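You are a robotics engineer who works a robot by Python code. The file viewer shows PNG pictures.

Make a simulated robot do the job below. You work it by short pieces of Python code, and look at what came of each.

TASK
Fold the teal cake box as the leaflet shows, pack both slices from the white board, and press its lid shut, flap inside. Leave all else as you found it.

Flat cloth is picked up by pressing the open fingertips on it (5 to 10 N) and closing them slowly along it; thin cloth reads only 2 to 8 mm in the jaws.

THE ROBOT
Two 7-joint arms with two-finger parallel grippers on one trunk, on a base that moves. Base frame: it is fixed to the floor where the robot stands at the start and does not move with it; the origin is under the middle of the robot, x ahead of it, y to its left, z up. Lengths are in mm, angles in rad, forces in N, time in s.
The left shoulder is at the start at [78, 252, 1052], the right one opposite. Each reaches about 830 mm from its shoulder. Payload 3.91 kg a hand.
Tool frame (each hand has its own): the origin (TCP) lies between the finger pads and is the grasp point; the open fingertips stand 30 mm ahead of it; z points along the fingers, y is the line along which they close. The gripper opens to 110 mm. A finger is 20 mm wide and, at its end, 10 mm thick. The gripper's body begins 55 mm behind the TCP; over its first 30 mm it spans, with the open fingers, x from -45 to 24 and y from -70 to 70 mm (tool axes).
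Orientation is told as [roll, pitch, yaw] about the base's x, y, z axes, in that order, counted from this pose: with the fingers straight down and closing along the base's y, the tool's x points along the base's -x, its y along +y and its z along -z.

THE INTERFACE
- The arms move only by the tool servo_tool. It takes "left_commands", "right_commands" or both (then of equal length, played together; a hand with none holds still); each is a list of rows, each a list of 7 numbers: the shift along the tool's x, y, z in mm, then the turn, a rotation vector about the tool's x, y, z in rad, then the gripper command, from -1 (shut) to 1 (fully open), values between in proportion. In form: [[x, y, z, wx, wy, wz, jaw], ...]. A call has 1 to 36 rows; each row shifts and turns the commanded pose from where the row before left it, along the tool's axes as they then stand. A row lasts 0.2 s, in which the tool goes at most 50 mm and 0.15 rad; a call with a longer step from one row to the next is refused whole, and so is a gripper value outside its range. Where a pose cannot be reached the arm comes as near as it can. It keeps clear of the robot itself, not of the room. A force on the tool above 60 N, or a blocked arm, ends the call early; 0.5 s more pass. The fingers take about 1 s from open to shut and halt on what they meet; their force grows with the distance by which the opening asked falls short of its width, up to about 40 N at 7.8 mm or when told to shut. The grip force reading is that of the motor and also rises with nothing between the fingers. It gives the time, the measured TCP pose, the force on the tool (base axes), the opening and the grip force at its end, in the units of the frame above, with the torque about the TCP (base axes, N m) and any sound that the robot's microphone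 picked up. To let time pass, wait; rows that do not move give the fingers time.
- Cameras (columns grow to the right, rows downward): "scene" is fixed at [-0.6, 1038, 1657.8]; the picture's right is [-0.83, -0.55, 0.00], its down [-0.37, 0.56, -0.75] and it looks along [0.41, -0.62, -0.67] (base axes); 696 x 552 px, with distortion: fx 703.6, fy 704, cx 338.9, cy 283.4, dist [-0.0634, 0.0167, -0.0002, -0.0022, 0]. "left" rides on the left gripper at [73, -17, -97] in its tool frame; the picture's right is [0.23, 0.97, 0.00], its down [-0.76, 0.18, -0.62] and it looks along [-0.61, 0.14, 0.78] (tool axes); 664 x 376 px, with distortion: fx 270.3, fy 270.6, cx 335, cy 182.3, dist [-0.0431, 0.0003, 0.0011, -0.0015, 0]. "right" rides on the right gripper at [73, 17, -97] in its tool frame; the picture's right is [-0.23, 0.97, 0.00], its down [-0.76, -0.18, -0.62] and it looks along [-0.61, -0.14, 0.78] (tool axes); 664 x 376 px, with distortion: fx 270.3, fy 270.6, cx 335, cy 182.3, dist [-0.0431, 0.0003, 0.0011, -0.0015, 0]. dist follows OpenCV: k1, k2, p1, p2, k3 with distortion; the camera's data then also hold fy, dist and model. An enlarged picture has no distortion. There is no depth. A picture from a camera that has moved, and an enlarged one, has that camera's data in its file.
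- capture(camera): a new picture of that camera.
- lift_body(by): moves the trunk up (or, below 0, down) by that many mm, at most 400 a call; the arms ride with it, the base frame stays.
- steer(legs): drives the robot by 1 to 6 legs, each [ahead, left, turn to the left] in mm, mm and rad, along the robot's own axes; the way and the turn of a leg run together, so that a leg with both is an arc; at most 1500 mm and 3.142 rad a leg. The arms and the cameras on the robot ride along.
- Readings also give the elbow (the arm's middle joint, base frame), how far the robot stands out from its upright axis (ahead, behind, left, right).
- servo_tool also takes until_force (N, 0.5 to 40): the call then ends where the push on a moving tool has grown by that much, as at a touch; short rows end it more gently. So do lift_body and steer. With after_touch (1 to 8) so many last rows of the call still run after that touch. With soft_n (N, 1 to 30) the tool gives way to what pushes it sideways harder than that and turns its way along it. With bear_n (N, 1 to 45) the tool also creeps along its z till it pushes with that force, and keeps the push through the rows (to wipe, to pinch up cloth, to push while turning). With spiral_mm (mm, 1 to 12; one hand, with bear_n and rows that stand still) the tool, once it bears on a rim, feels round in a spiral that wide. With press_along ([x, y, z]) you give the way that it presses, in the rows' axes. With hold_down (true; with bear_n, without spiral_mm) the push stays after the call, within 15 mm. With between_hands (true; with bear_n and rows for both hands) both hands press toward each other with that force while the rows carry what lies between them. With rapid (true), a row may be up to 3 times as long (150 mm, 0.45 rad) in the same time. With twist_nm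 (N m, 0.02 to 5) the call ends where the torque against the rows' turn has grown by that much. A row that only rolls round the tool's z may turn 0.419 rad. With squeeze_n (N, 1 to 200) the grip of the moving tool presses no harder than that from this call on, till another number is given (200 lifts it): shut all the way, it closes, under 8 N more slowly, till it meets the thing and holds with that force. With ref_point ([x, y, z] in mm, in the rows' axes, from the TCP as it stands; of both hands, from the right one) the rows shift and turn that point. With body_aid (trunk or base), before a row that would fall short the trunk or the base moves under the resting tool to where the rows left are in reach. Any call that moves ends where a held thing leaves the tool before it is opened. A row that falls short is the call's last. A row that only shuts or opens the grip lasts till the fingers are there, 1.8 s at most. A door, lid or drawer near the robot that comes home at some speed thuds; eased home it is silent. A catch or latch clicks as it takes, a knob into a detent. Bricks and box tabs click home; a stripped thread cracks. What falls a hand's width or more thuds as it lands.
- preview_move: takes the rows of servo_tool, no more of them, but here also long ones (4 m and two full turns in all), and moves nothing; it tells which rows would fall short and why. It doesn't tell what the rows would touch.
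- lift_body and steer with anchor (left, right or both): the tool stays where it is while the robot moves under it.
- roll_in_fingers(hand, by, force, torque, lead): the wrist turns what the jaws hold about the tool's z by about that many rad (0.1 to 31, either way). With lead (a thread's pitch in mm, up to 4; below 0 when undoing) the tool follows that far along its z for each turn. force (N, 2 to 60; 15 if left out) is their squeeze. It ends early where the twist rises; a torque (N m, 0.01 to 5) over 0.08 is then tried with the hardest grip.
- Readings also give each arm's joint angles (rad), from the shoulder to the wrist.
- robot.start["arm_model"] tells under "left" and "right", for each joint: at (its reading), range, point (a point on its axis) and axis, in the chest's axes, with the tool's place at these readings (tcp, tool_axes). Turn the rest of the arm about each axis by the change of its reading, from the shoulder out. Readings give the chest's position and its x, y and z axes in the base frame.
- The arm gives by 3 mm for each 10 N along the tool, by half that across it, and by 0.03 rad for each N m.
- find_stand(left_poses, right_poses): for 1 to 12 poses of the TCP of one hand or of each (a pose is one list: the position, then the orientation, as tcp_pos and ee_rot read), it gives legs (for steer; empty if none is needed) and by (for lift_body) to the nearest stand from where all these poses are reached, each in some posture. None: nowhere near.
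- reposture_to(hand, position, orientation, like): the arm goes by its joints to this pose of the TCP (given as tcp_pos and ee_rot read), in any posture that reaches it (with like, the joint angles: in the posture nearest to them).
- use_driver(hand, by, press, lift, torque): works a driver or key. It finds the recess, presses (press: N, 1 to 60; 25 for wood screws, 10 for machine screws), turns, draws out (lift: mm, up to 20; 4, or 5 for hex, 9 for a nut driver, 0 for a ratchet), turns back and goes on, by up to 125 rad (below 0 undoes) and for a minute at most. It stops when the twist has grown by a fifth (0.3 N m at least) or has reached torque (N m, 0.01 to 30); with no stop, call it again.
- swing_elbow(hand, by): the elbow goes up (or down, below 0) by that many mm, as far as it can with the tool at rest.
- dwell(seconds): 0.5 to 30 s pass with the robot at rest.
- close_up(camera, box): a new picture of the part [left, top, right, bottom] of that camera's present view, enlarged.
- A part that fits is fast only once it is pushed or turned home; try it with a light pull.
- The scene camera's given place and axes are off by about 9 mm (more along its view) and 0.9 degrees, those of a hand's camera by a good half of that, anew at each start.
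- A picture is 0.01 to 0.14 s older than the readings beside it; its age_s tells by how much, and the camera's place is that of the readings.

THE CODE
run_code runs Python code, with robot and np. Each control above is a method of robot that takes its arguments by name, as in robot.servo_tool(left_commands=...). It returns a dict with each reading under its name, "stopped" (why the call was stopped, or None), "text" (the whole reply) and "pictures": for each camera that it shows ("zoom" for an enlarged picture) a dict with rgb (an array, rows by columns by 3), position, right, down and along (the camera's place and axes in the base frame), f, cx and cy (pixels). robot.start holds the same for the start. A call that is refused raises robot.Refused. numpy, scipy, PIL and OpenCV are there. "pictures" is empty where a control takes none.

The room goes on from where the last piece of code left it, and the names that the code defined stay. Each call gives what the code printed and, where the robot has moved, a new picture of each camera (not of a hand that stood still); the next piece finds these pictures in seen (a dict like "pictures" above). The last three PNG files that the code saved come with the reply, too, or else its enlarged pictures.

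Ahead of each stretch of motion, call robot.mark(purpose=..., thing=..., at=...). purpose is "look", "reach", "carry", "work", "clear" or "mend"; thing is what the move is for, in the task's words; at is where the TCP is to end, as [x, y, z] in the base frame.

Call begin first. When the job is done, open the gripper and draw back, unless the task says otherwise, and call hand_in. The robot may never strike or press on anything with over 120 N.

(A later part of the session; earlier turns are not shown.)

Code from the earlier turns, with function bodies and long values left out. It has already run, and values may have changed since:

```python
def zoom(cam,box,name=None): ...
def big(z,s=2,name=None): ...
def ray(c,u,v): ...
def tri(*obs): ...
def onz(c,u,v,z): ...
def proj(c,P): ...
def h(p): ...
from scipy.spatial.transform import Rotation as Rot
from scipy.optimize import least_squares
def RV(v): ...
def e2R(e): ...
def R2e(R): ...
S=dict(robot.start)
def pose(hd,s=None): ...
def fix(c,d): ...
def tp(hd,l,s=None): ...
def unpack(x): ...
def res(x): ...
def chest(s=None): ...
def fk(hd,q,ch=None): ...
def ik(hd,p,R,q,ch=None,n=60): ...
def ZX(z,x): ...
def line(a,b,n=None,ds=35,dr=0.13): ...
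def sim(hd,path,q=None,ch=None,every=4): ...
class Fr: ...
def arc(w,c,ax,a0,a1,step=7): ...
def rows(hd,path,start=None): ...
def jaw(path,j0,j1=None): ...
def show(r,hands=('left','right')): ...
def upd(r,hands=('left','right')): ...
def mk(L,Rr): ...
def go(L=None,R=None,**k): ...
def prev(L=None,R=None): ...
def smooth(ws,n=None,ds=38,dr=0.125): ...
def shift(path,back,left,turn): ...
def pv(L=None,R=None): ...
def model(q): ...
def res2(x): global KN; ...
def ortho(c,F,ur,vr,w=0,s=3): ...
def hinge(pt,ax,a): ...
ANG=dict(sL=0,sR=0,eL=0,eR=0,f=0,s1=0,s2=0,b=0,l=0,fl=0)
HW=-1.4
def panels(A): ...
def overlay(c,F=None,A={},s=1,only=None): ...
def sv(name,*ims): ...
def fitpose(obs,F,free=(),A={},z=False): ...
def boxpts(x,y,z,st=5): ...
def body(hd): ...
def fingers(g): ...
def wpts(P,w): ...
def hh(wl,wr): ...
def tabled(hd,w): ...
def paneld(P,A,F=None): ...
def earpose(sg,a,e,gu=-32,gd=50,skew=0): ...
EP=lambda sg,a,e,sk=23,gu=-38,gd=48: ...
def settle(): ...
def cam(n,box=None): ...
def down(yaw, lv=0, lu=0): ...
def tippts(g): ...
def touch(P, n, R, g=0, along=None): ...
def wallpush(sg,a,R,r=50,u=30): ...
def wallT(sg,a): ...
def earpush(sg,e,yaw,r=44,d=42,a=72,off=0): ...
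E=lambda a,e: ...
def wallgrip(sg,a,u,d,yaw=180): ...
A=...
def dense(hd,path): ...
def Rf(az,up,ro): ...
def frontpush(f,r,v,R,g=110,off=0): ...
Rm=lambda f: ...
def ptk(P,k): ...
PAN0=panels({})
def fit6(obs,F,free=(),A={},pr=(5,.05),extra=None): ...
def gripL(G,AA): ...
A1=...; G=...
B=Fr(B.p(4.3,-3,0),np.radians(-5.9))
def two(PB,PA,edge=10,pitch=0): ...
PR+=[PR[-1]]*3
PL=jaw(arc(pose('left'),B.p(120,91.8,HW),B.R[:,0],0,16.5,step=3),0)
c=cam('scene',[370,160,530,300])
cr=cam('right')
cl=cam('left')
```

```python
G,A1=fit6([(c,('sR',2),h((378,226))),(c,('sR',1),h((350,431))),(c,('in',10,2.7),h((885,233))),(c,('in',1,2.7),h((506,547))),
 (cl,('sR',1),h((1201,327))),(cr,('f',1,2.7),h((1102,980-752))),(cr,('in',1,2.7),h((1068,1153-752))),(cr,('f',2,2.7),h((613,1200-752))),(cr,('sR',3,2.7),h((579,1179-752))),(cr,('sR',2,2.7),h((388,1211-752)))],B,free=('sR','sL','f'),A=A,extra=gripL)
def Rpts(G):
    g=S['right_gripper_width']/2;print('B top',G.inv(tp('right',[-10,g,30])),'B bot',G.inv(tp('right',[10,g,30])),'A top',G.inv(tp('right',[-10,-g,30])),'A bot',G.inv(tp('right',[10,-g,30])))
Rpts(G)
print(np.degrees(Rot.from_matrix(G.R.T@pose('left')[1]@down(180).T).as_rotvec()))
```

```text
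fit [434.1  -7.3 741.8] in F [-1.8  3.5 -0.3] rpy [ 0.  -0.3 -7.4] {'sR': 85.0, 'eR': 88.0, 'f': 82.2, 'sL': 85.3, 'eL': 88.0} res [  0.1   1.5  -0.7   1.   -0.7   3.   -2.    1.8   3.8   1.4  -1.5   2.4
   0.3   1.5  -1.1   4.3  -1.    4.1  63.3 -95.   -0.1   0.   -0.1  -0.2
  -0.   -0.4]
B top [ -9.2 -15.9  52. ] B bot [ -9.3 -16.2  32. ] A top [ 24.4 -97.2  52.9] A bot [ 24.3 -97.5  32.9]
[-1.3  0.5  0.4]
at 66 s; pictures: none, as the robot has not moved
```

```python
B=Fr([*G.o[:2],742.1],np.radians(-7.3))
def twog(ub,wb,PA,g,pitch=0):
    vb=PA[1]+np.sqrt(g*g-(ub-PA[0])**2-(wb-PA[2])**2);return two((ub,vb,wb),PA,10,pitch)
PA=(24,-95.5,36)
PR=[twog(-11.5,42,(24,-96.5,34),88),twog(-14,52,(24,-96,35),88),twog(-15.5,61,PA,88),twog(-15.5,69,PA,88),twog(-13.5,76,PA,88),twog(-9,81,PA,88),twog(-1,82,PA,88),twog(6,81,PA,88)]
PR=dense('right',PR);PR+=[PR[-1]]*2
print(pv(R=PR),[round(tabled('right',w)) for w in PR],[round(hh(pose('left'),w)) for w in PR])
robot.mark(purpose='work',thing='inner front wall of the teal cake box',at=[float(a) for a in PR[-1][0]])
r=go(R=PR);settle();A.update(f=87,sL=88,sR=88,s1=25,s2=17)
c=cam('scene',[370,160,530,300]);cr=cam('right');cl=cam('left')
sv('a.png',overlay(c,A=A,s=2));sv('b.png',overlay(cl,A=A,s=2),overlay(cr,A=A,s=2));Rpts(B)
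```

```text
every row is in reach [29, 27, 25, 24, 24, 26, 31, 32, 32, 32] [115, 115, 116, 117, 117, 113, 104, 97, 97, 97]
t 68.1 stopped None {'left_mean force': [5.93, 3.1, -0.08], 'right_mean force': [-6.6, -2.53, 0.37], "right joints allow a turn about the tool's z of": [2.269, -5.934]}
  left [566.0, 71.1, 784.8] box [120.8  94.5  42.7] F [6.9, 2.5, -0.5] T [-0.02, 0.13, 0.23] w 2.4 28.0 q [1.78, 0.24, -1.12, 1.09, -2.04, 1.7, 0.78] el [353.0, 296.5, 949.4]
  right [409.9, -77.6, 811.8] box [-15.1 -72.8  69.7] F [-6.2, -2.9, 0.7] T [0.02, -0.11, 0.22] w 87.7 0.0 q [0.88, 0.47, -1.02, 2.09, -0.85, -0.89, 1.8] el [39.6, -344.5, 761.7]
  err right [-2.4 -1.7  2.6] 0.013
B top [  5.9 -32.6 101.2] B bot [  3.4 -22.5  84.1] A top [  24.5 -105.2   55.6] A bot [ 22.  -95.1  38.5]
at 68 s; pictures: scene, right, a.png, b.png
```

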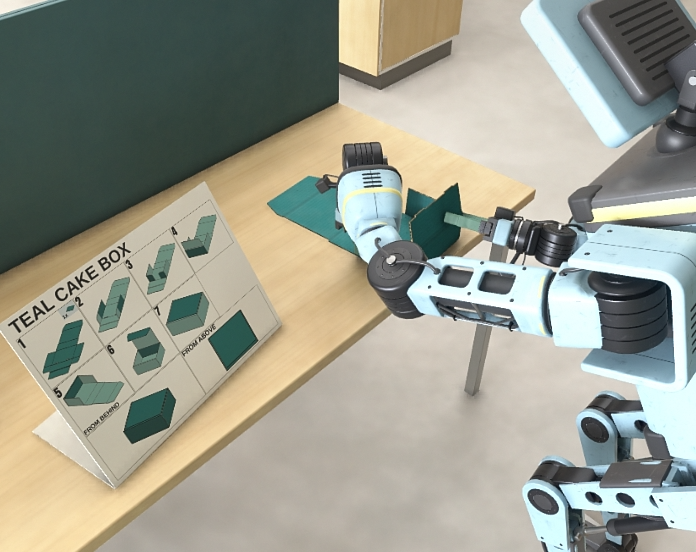

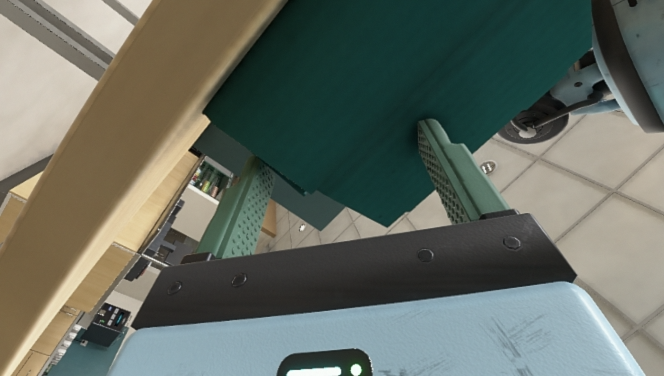

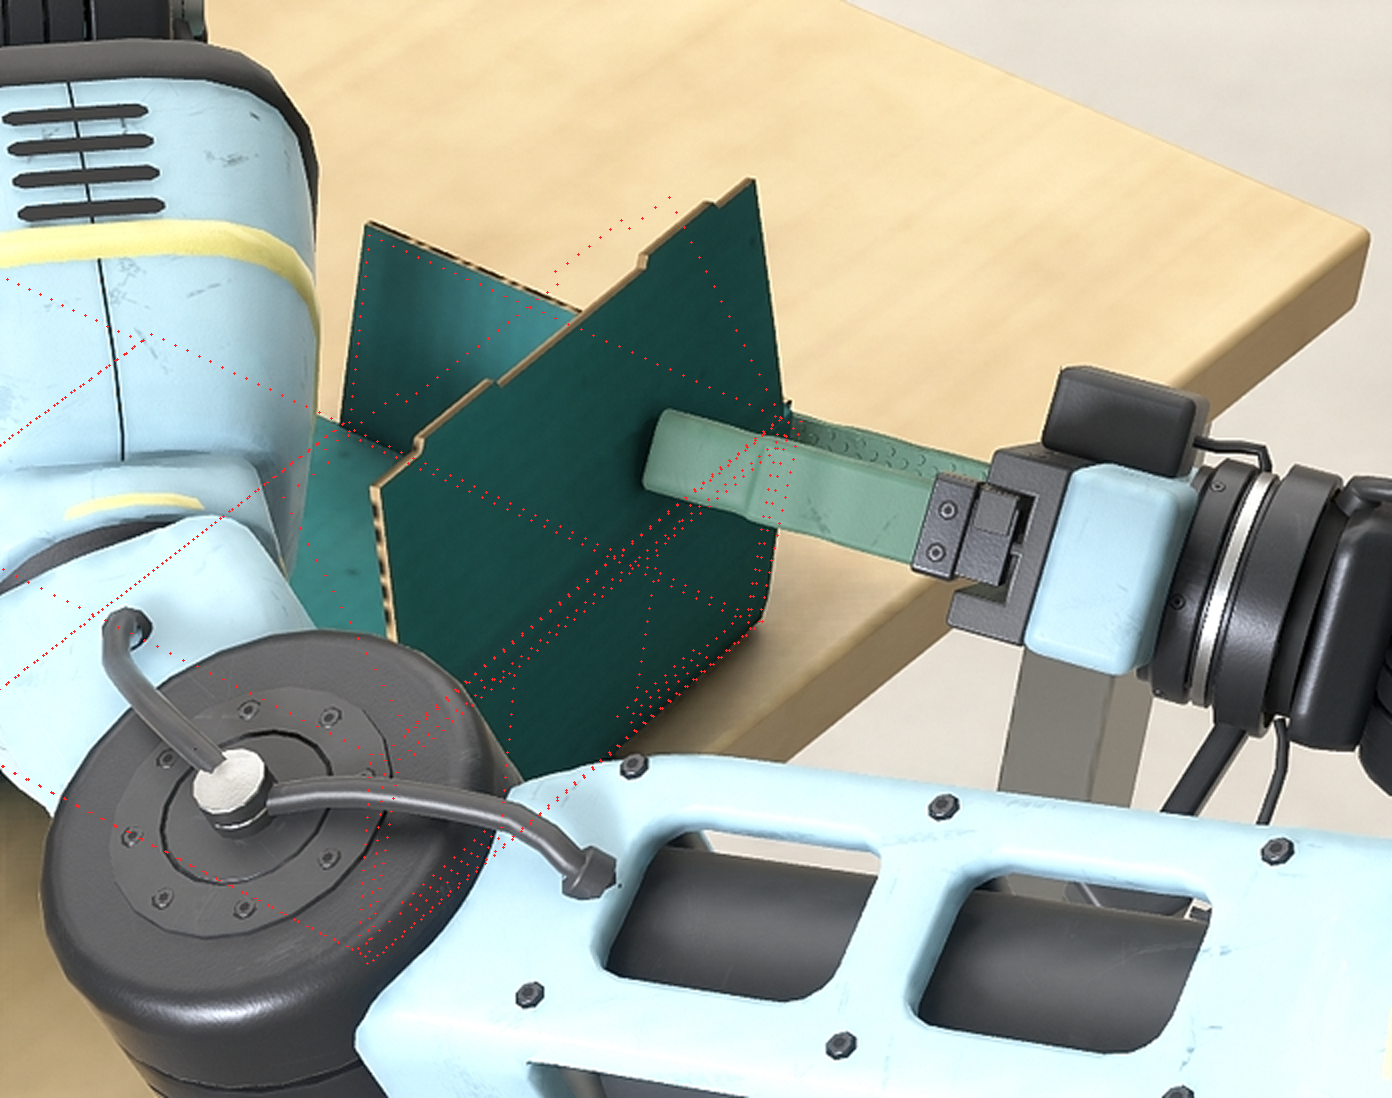

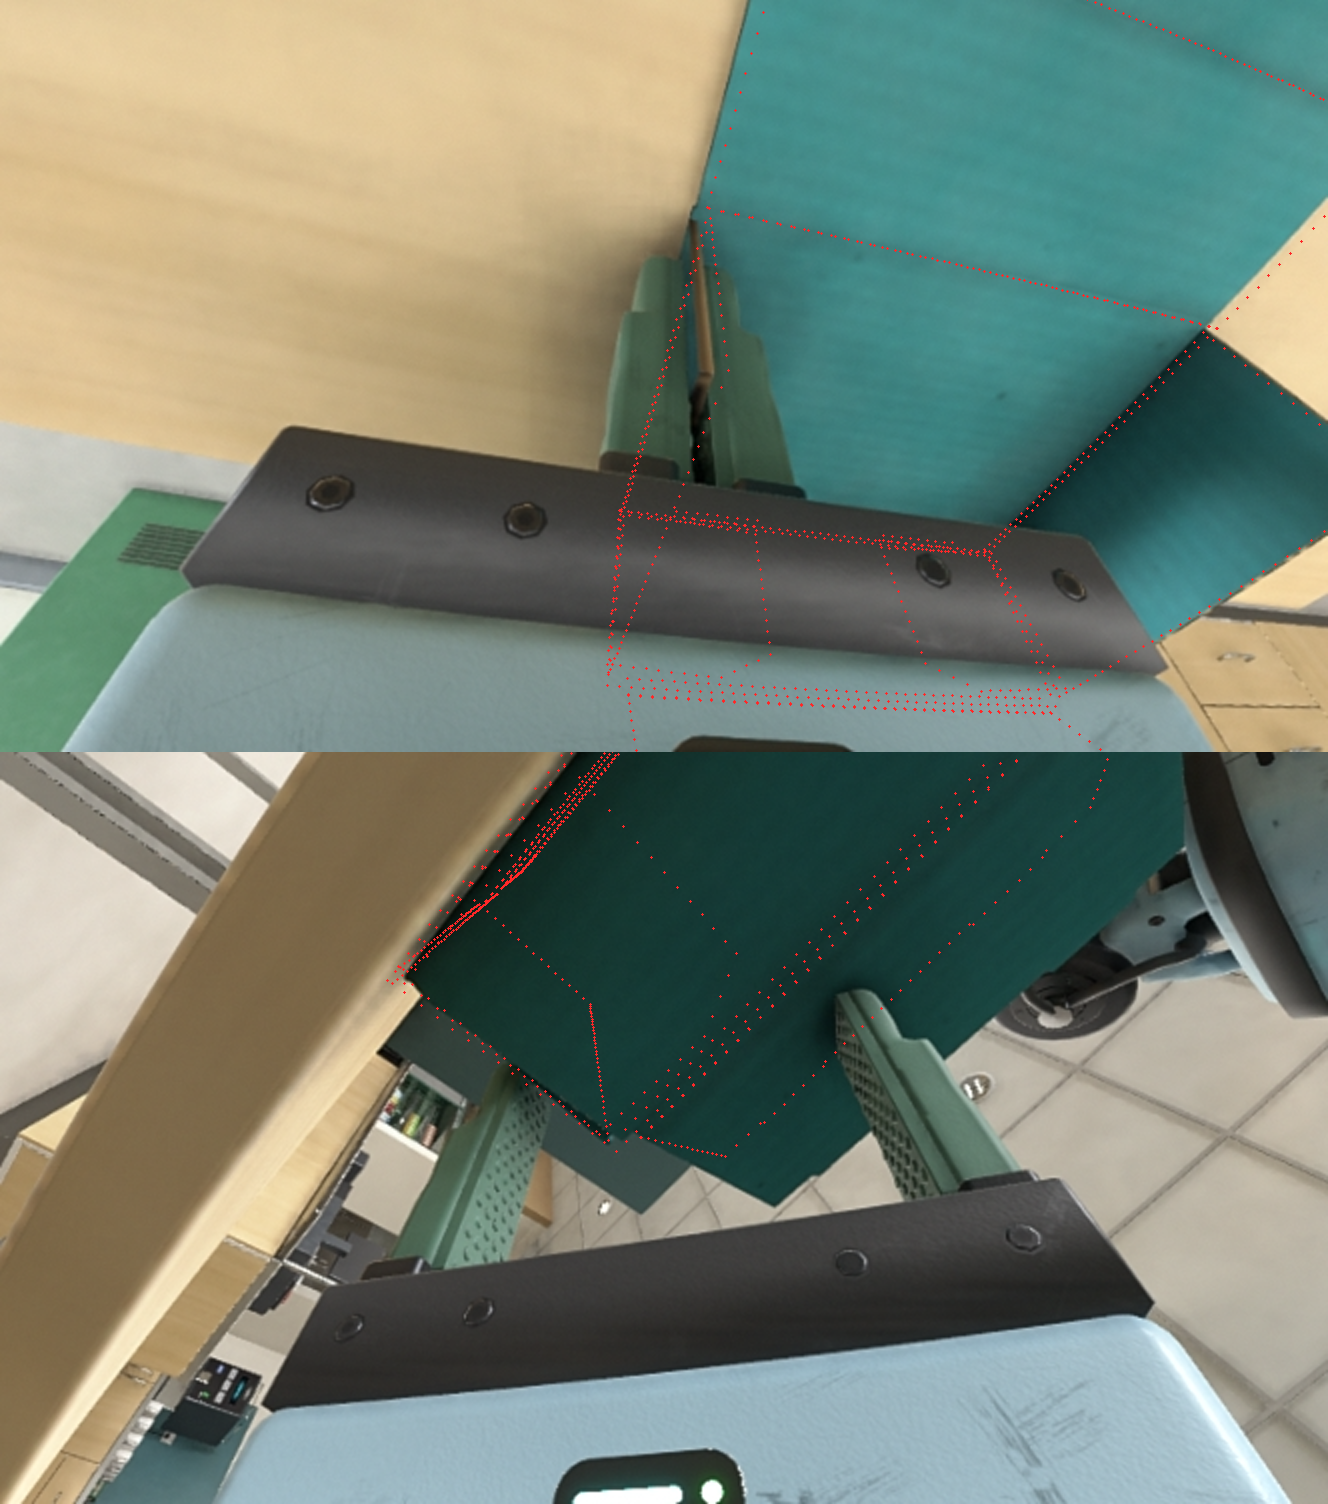

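```python
A['s2']=7
G,A1=fit6([(c,('sR',2),h((366,224))),(c,('sR',1),h((340,426))),(c,('in',10,2.7),h((756,181))),(c,('in',1,2.7),h((381,489))),
 (cl,('sR',1),h((1203,328))),(cr,('in',10,2.7),h((775,1207-752))),(cr,('f',2,2.7),h((624,1141-752))),(cr,('f',3,2.7),h((404,978-752)))],B,free=('sR','sL','f','s1'),A=A,extra=gripL)
Rpts(G)
sv('a.png',overlay(cam('right',[230,130,380,230]),G,A1,s=2))
```

```text
fit [435.5  -5.7 743.9] in F [1.2 1.7 1.8] rpy [-0.1  0.2 -6.5] {'sR': 82.8, 'eR': 88.0, 'f': 91.2, 'sL': 89.8, 'eL': 88.0, 's1': 3.0, 's2': 7.0} res [ 0.2  0.3 -3.   3.4 -0.  -0.  -1.7  0.3  0.6 -0.2  1.6  4.1 -0.1  0.1
 -2.8  0.9  0.4 -0.   0.1  0.1 -0.  -0.9]
B top [  4.  -34.5  99.4] B bot [  1.7 -24.3  82.4] A top [  21.7 -107.3   53.8] A bot [ 19.3 -97.1  36.7]
at 68 s; pictures: a.png
```

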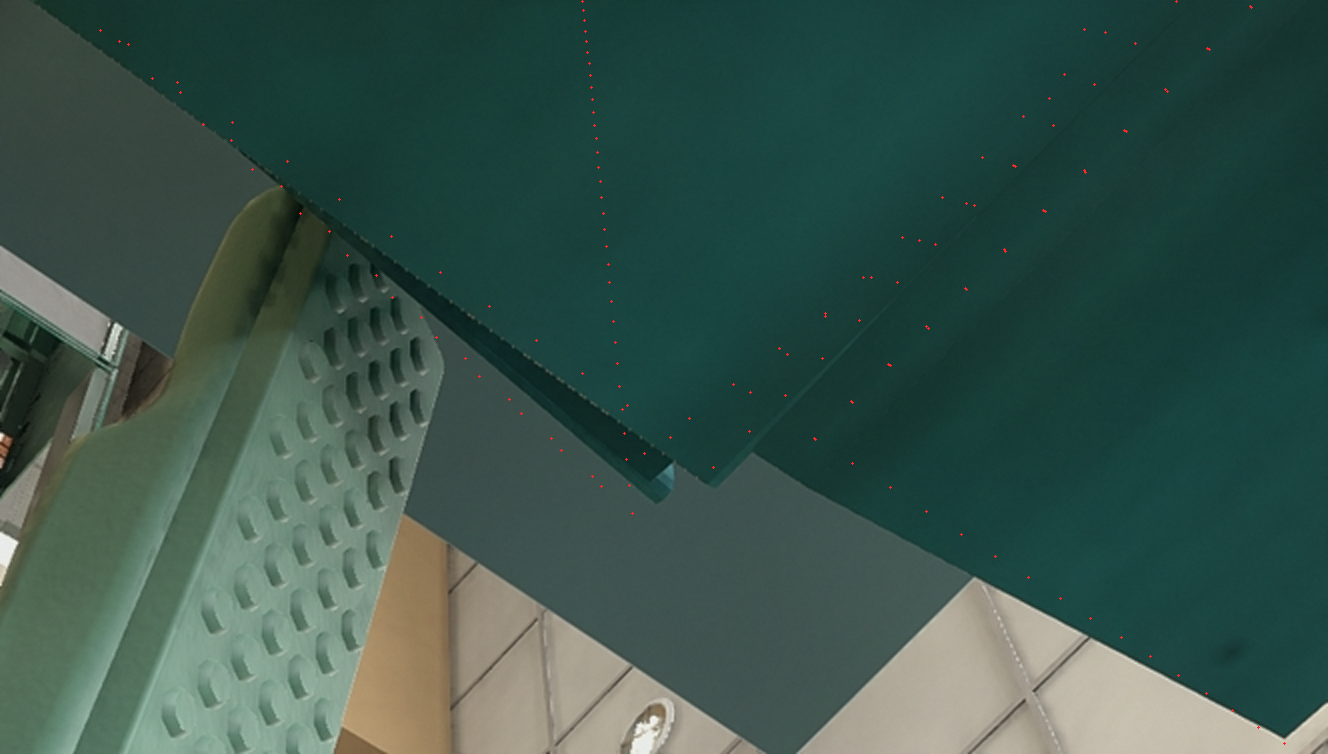

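```python
B=Fr([*G.o[:2],742.1],np.radians(-6.5))
PR=[twog(5.5,83.3,(20,-96.3,38),88),twog(9,81.5,(20,-95.5,38),88),twog(12,79,(20,-95,38),84),twog(14.5,76,(20,-94.8,38),84),twog(16,73.5,(20,-94.6,38),80),twog(16.8,71.5,(20,-94.5,38),80)]
PR=dense('right',PR);PR+=[PR[-1]]*2
r=go(R=PR);settle();A.update(f=90,sL=88,sR=88,s1=70,s2=5)
c=cam('scene',[370,160,530,300]);cr=cam('right');cl=cam('left')
sv('a.png',overlay(c,A=A,s=2));sv('b.png',overlay(cl,A=A,s=2),overlay(cr,A=A,s=2));Rpts(B)
```

```text
t 69.8 stopped None {'left_mean force': [7.76, 4.27, -0.19], 'right_mean force': [-6.18, -2.5, 7.01], "right joints allow a turn about the tool's z of": [1.745, -5.934]}
  left [567.0, 73.0, 784.5] box [121.7  93.1  42.4] F [8.5, 5.4, 0.0] T [0.15, 0.22, 0.41] w 2.5 27.9 q [1.78, 0.24, -1.12, 1.08, -2.04, 1.69, 0.78] el [354.9, 295.4, 947.1]
  right [416.0, -68.7, 807.7] box [-12.2 -64.8  65.6] F [-6.2, -2.3, 6.7] T [0.27, -0.26, 0.18] w 79.7 0.1 q [0.87, 0.32, -1.05, 2.0, -0.99, -1.08, 1.7] el [50.9, -298.4, 746.1]
  err right [-1.  -0.9  1.8] 0.016
B top [ 17.7 -31.2  92.5] B bot [ 17.6 -22.7  74.4] A top [  21.  -103.2   58.4] A bot [ 20.8 -94.7  40.3]
at 70 s; pictures: scene, right, a.png, b.png
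```

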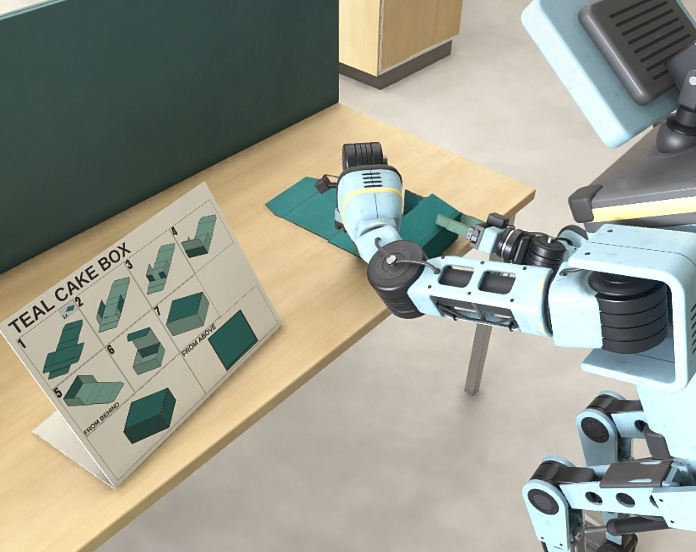

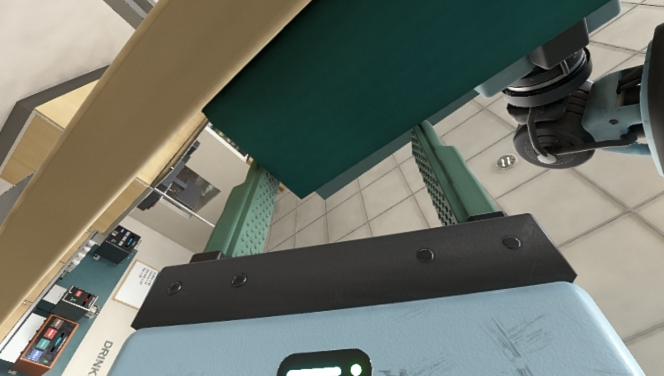

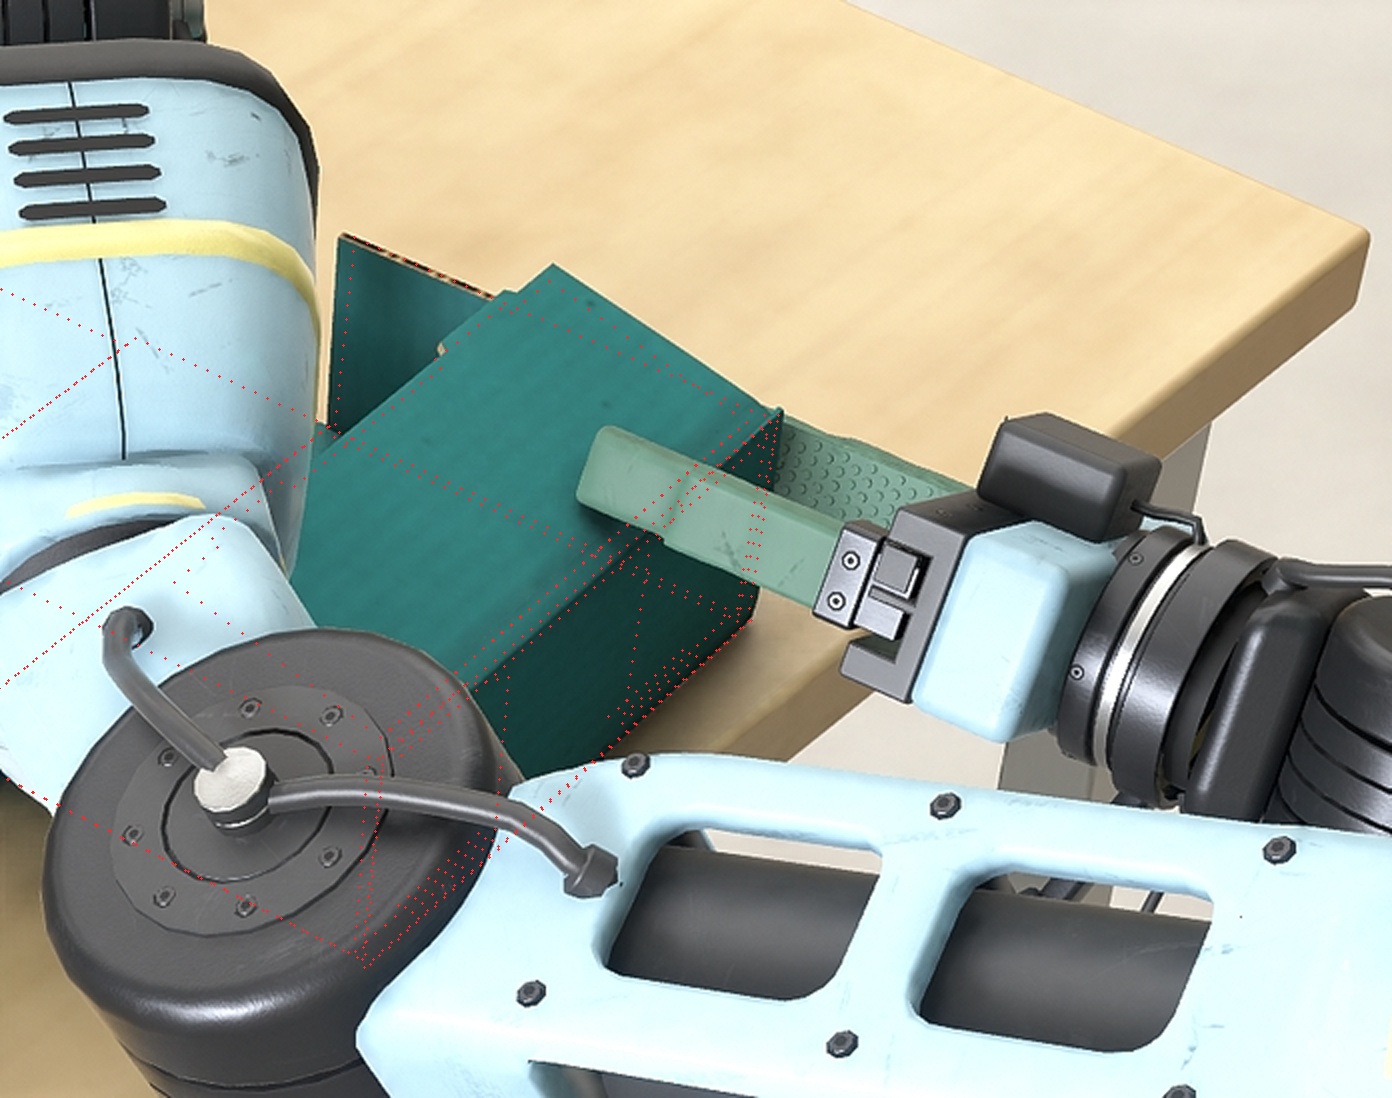

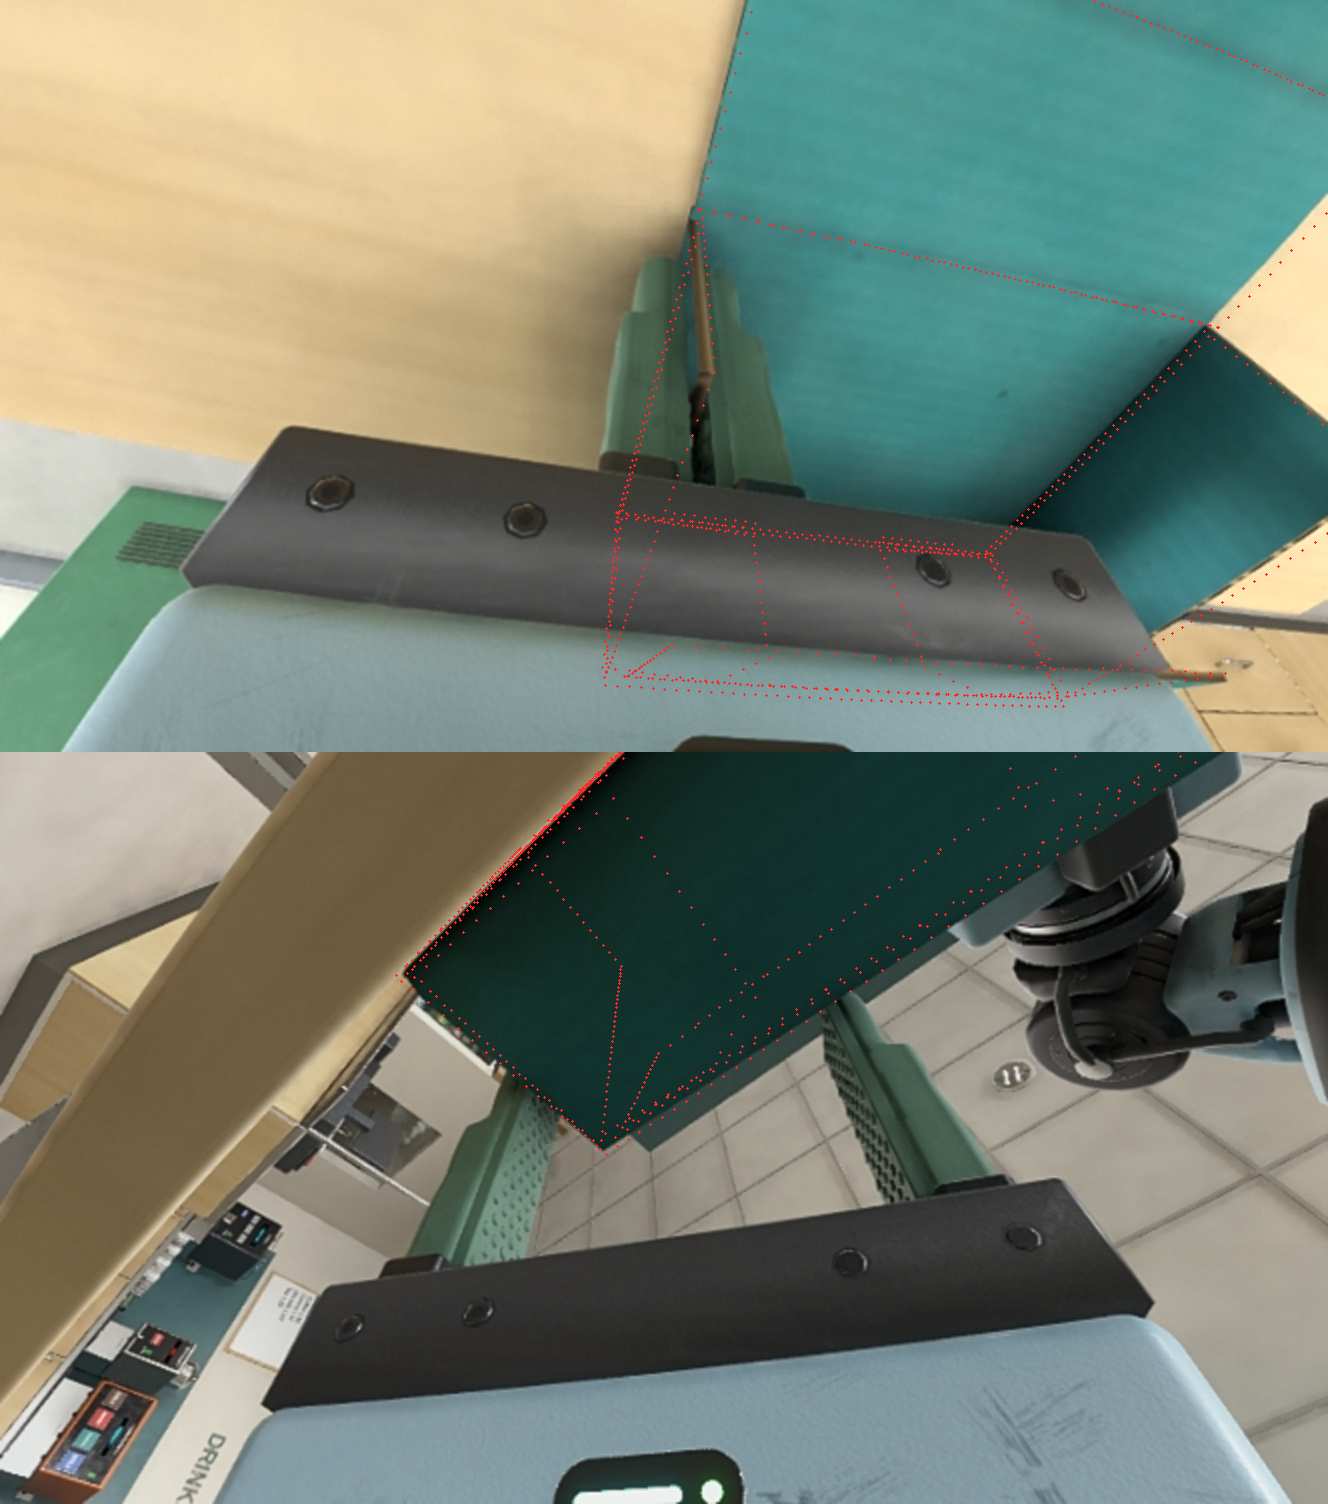

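```python
p,R=pose('right')
PR=[(p+B.R@np.array(d),R,80) for d in((-.3,-.2,-2),(-.6,-.4,-4),(-1,-.5,-5.5),(-1,-.5,-5.5),(-1,-.5,-5.5),(-1,-.5,-5.5))]
r=go(R=PR,bear_n=15,press_along=[float(a) for a in R.T@[0,0,-1]],hold_down=True);settle();A.update(f=90,sL=88,sR=89,s1=83,s2=5)
c=cam('scene',[370,160,530,300]);cr=cam('right');cl=cam('left')
sv('a.png',overlay(c,A=A,s=2));sv('b.png',overlay(cl,A=A,s=2),overlay(cr,A=A,s=2));Rpts(B)
```

```text
t 71.2 stopped None {'left_mean force': [7.81, 3.03, 0.01], 'right_mean force': [-3.98, -2.11, 14.87], 'right_still pressing with': 15, "right joints allow a turn about the tool's z of": [1.745, -5.934]}
  left [566.8, 72.7, 784.5] box [121.6  92.8  42.4] F [7.2, 4.1, -1.0] T [0.11, -0.05, 0.35] w 2.5 28.0 q [1.78, 0.24, -1.12, 1.08, -2.04, 1.69, 0.78] el [354.9, 295.4, 947.1]
  right [416.5, -68.4, 804.8] box [-11.8 -64.4  62.7] F [-2.4, -1.0, 13.2] T [0.52, -0.49, -0.02] w 80.2 2.0 q [0.87, 0.32, -1.04, 1.98, -1.02, -1.07, 1.74] el [49.1, -296.7, 744.5]
  err right [-0.   0.3  2.1] 0.018
B top [ 17.9 -31.1  90.1] B bot [ 18.  -22.4  72.1] A top [  21.4 -103.2   55. ] A bot [ 21.5 -94.4  37. ]
at 71 s; pictures: scene, right, a.png, b.png
```

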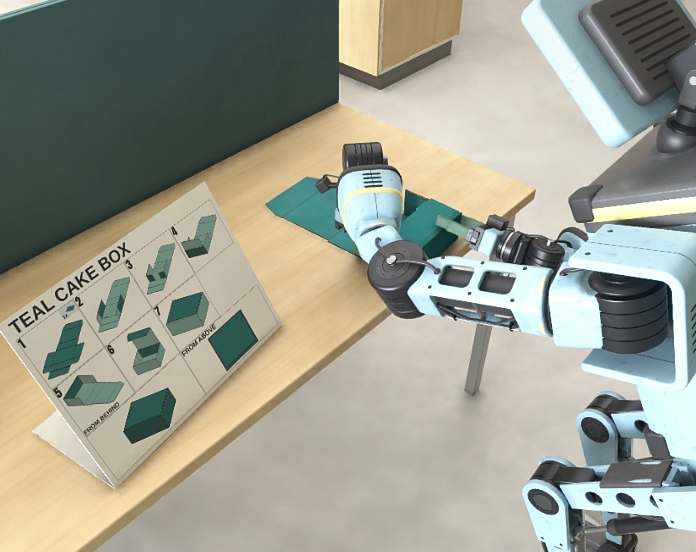

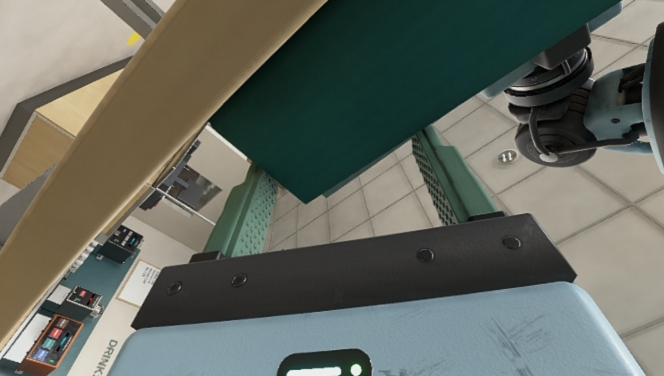

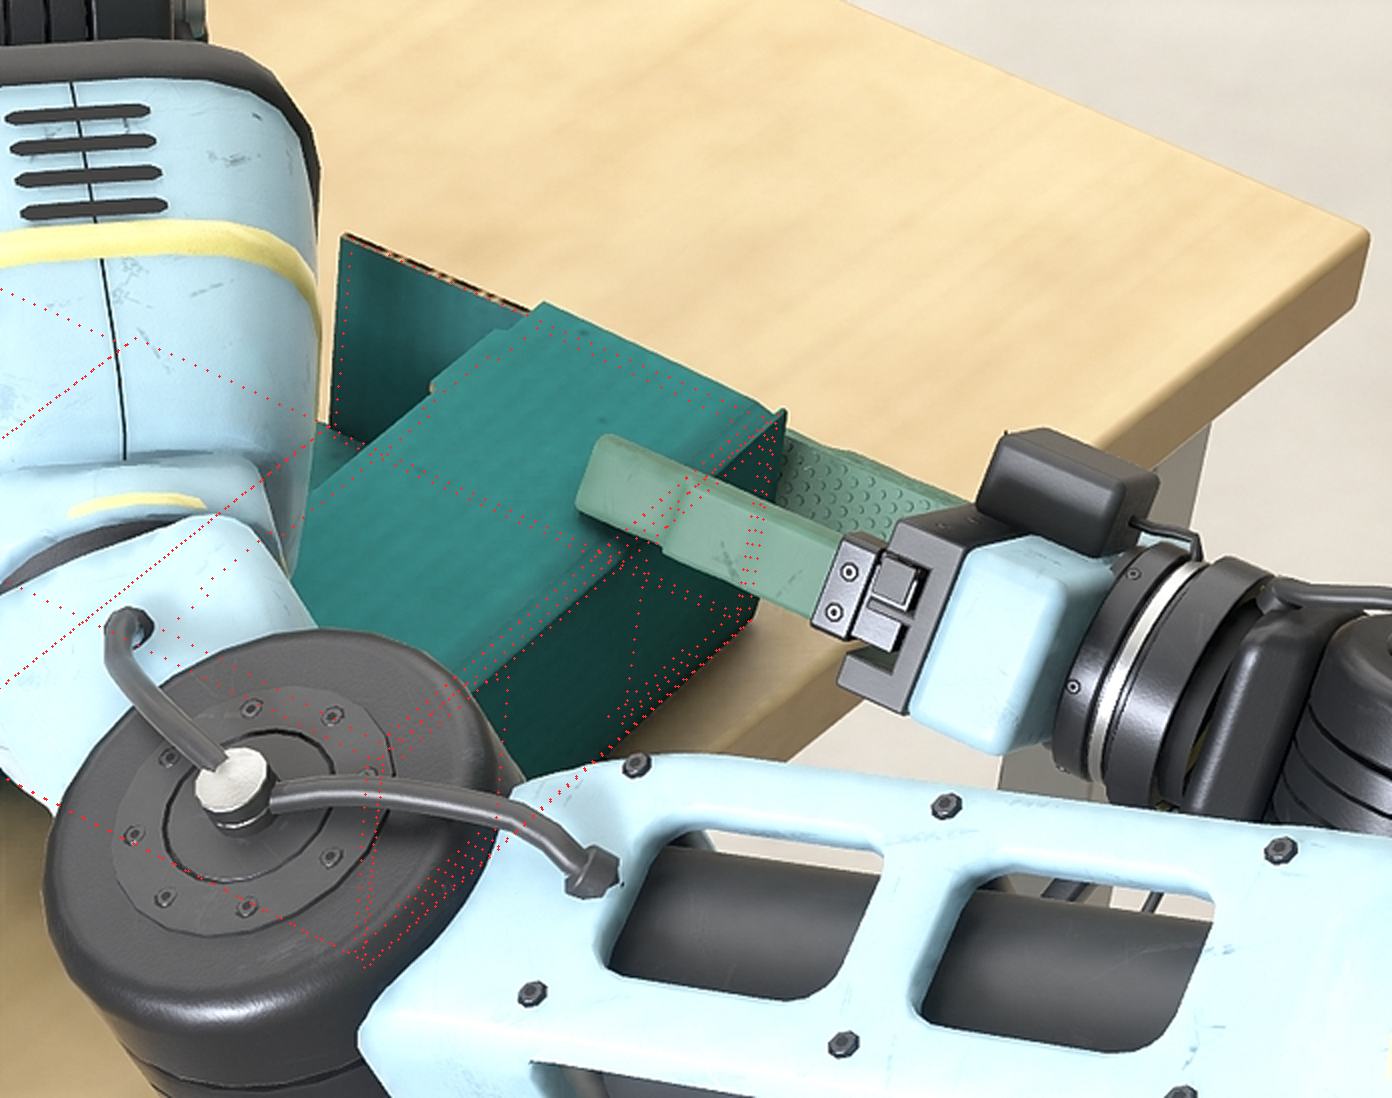

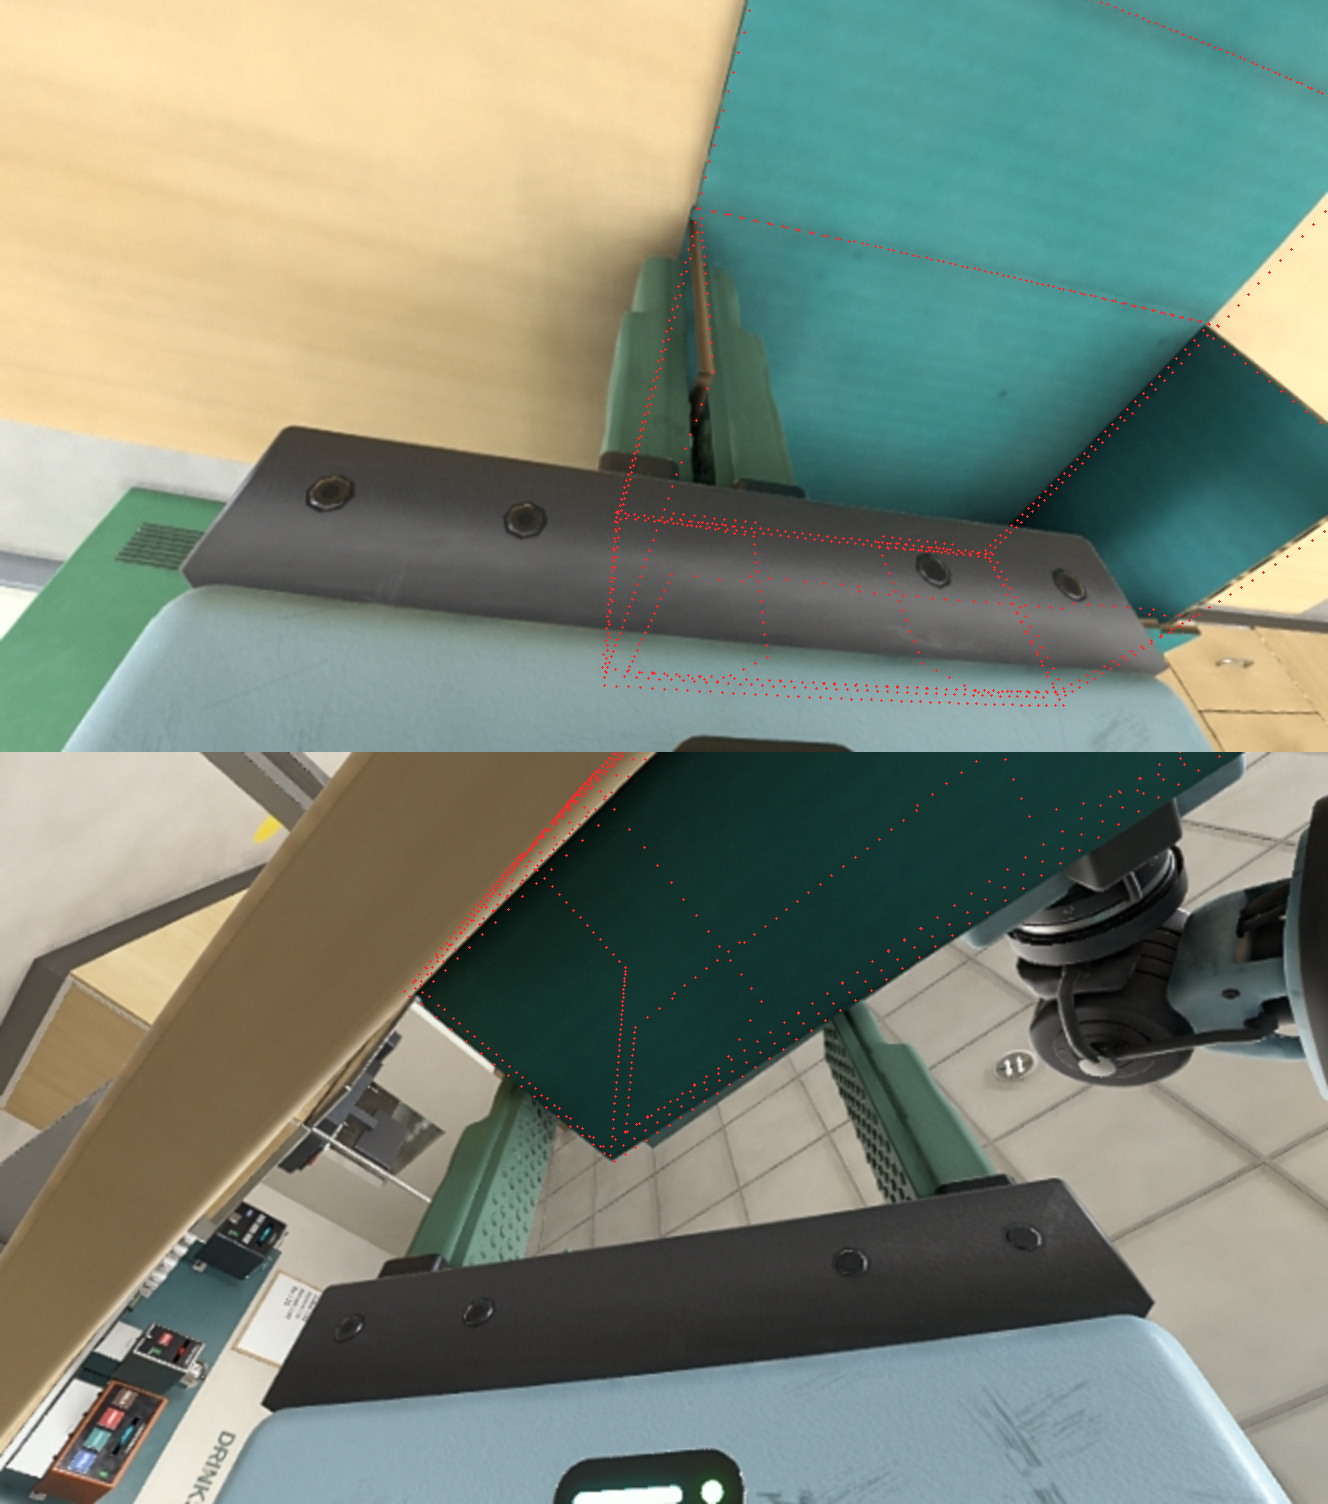

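```python
uv=proj(cam('scene'),B.p(5,-85,66))[0];print(uv)
c1=cam('scene',[uv[0]-20,uv[1]-16,uv[0]+20,uv[1]+16]);c2=cam('right',[270,170,350,220])
g=lambda im,ga=.6:(255*(im/255.)**ga).astype(np.uint8)
sv('a.png',g(overlay(c1,A={**A,'s1':78},s=2,only=('st','f'))));sv('b.png',g(overlay(c2,A={**A,'s1':78},s=2,only=('st','f')),.45))
```

```text
[456.8 214.1]
at 71 s; pictures: a.png, b.png
```

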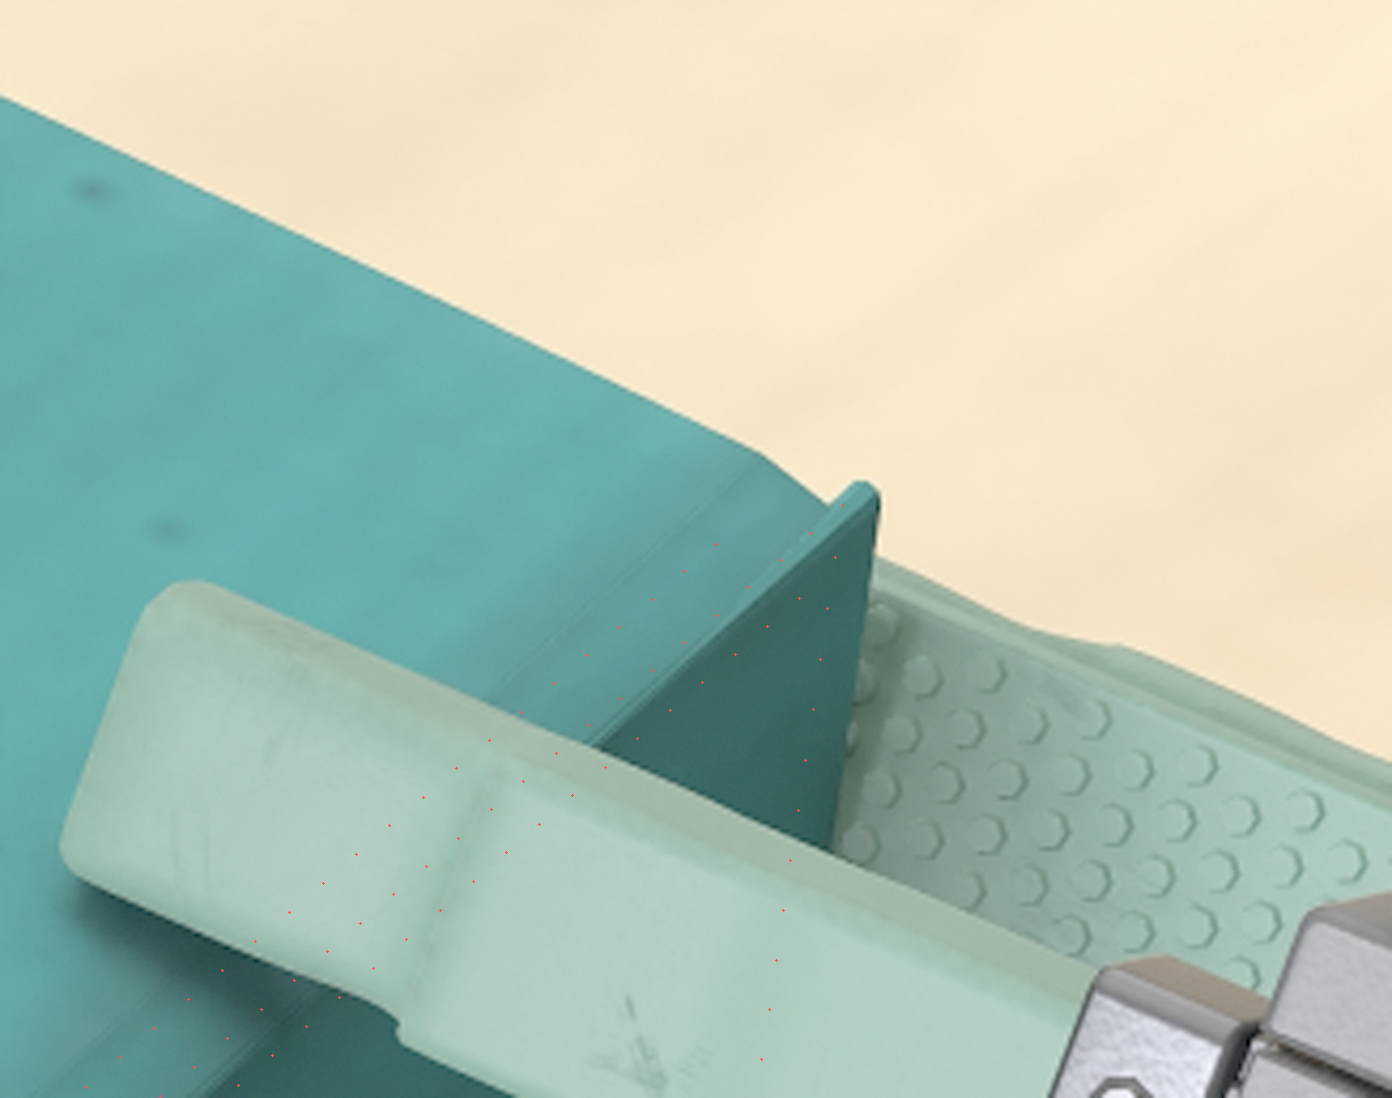

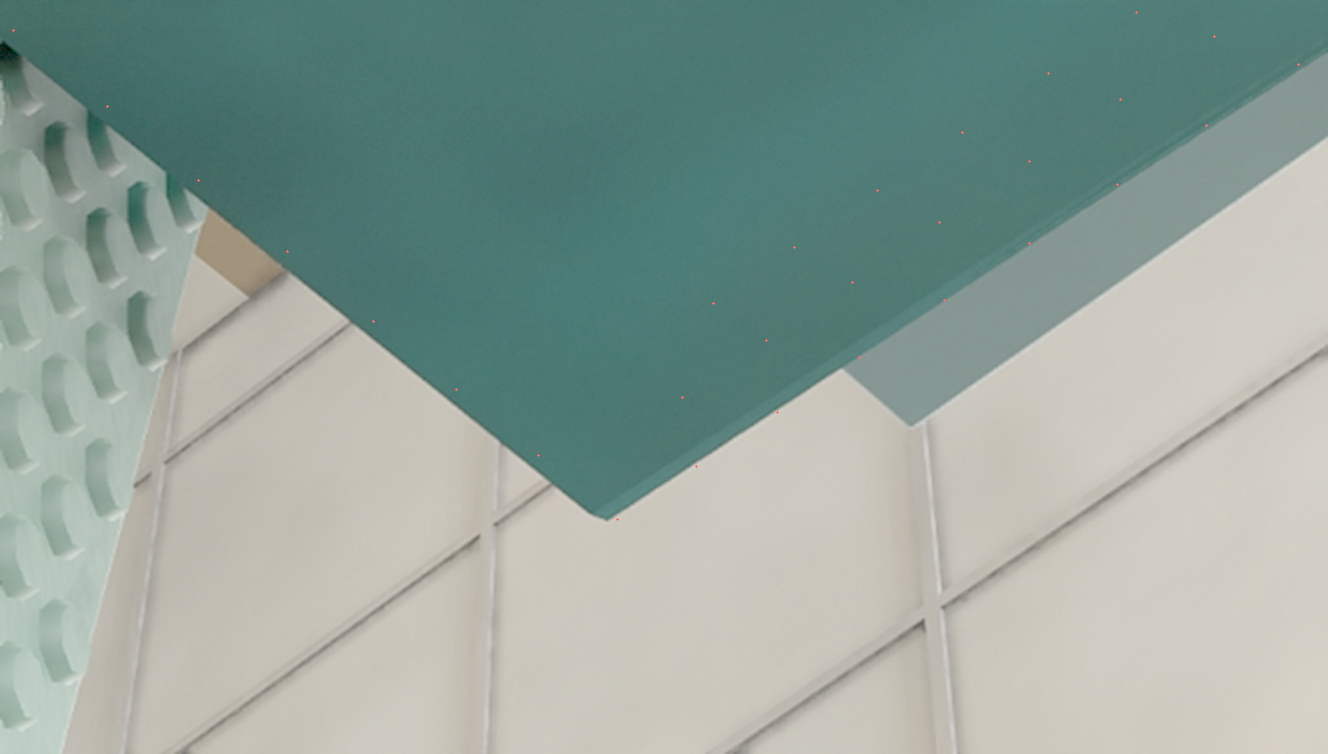

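```python
def onv(c,uv,v,F=None,ax=1):
    F=F or B;o,d=ray(c,*uv);o=F.inv(o);d=d@F.R;return o+d*(v-o[ax])/d[ax]
a=[onv(c1,h(p),-85.7) for p in((830,503),(763,453),(0,97))];print(a,[np.degrees(np.arctan2(*(a[i+1]-a[i])[[0,2]])) for i in(0,1)])
print(onv(c1,h((866,481)),-92.4),onv(c1,h((881,500)),-92.4),onv(c1,h((833,848)),-92.4))
a=[onv(c2,h(p),-85.7) for p in((843,370),(911,427))];print(a,np.degrees(np.arctan2(*(a[1]-a[0])[[0,2]])),onv(c2,h((603,520)),-92.4))
for p1,p2 in(((763,453),(911,427)),((876,487),(603,520))): P,e=tri((c1,*h(p1)),(c2,*h(p2)));print(B.inv(P),e)
```

```text
[array([ -2.4, -85.7,  73.2]), array([  3.2, -85.7,  74.9]), array([ 65.8, -85.7,  76.9])] [np.float64(73.47169347606945), np.float64(88.14074914779664)]
[ -1.5 -92.4  70.9] [ -2.9 -92.4  69.9] [ -3.1 -92.4  40.2]
[array([  8.3, -85.7,  73.8]), array([  8.5, -85.7,  77.9])] 1.8538595912924765 [ -0.8 -92.4  67.6]
[  3.3 -83.9  75.4] [1.0761150981733891, 1.076115098173421]
[ -0.5 -93.8  68.7] [1.1490465408778654, 1.1490465408777935]
at 71 s; pictures: none, as the robot has not moved
```

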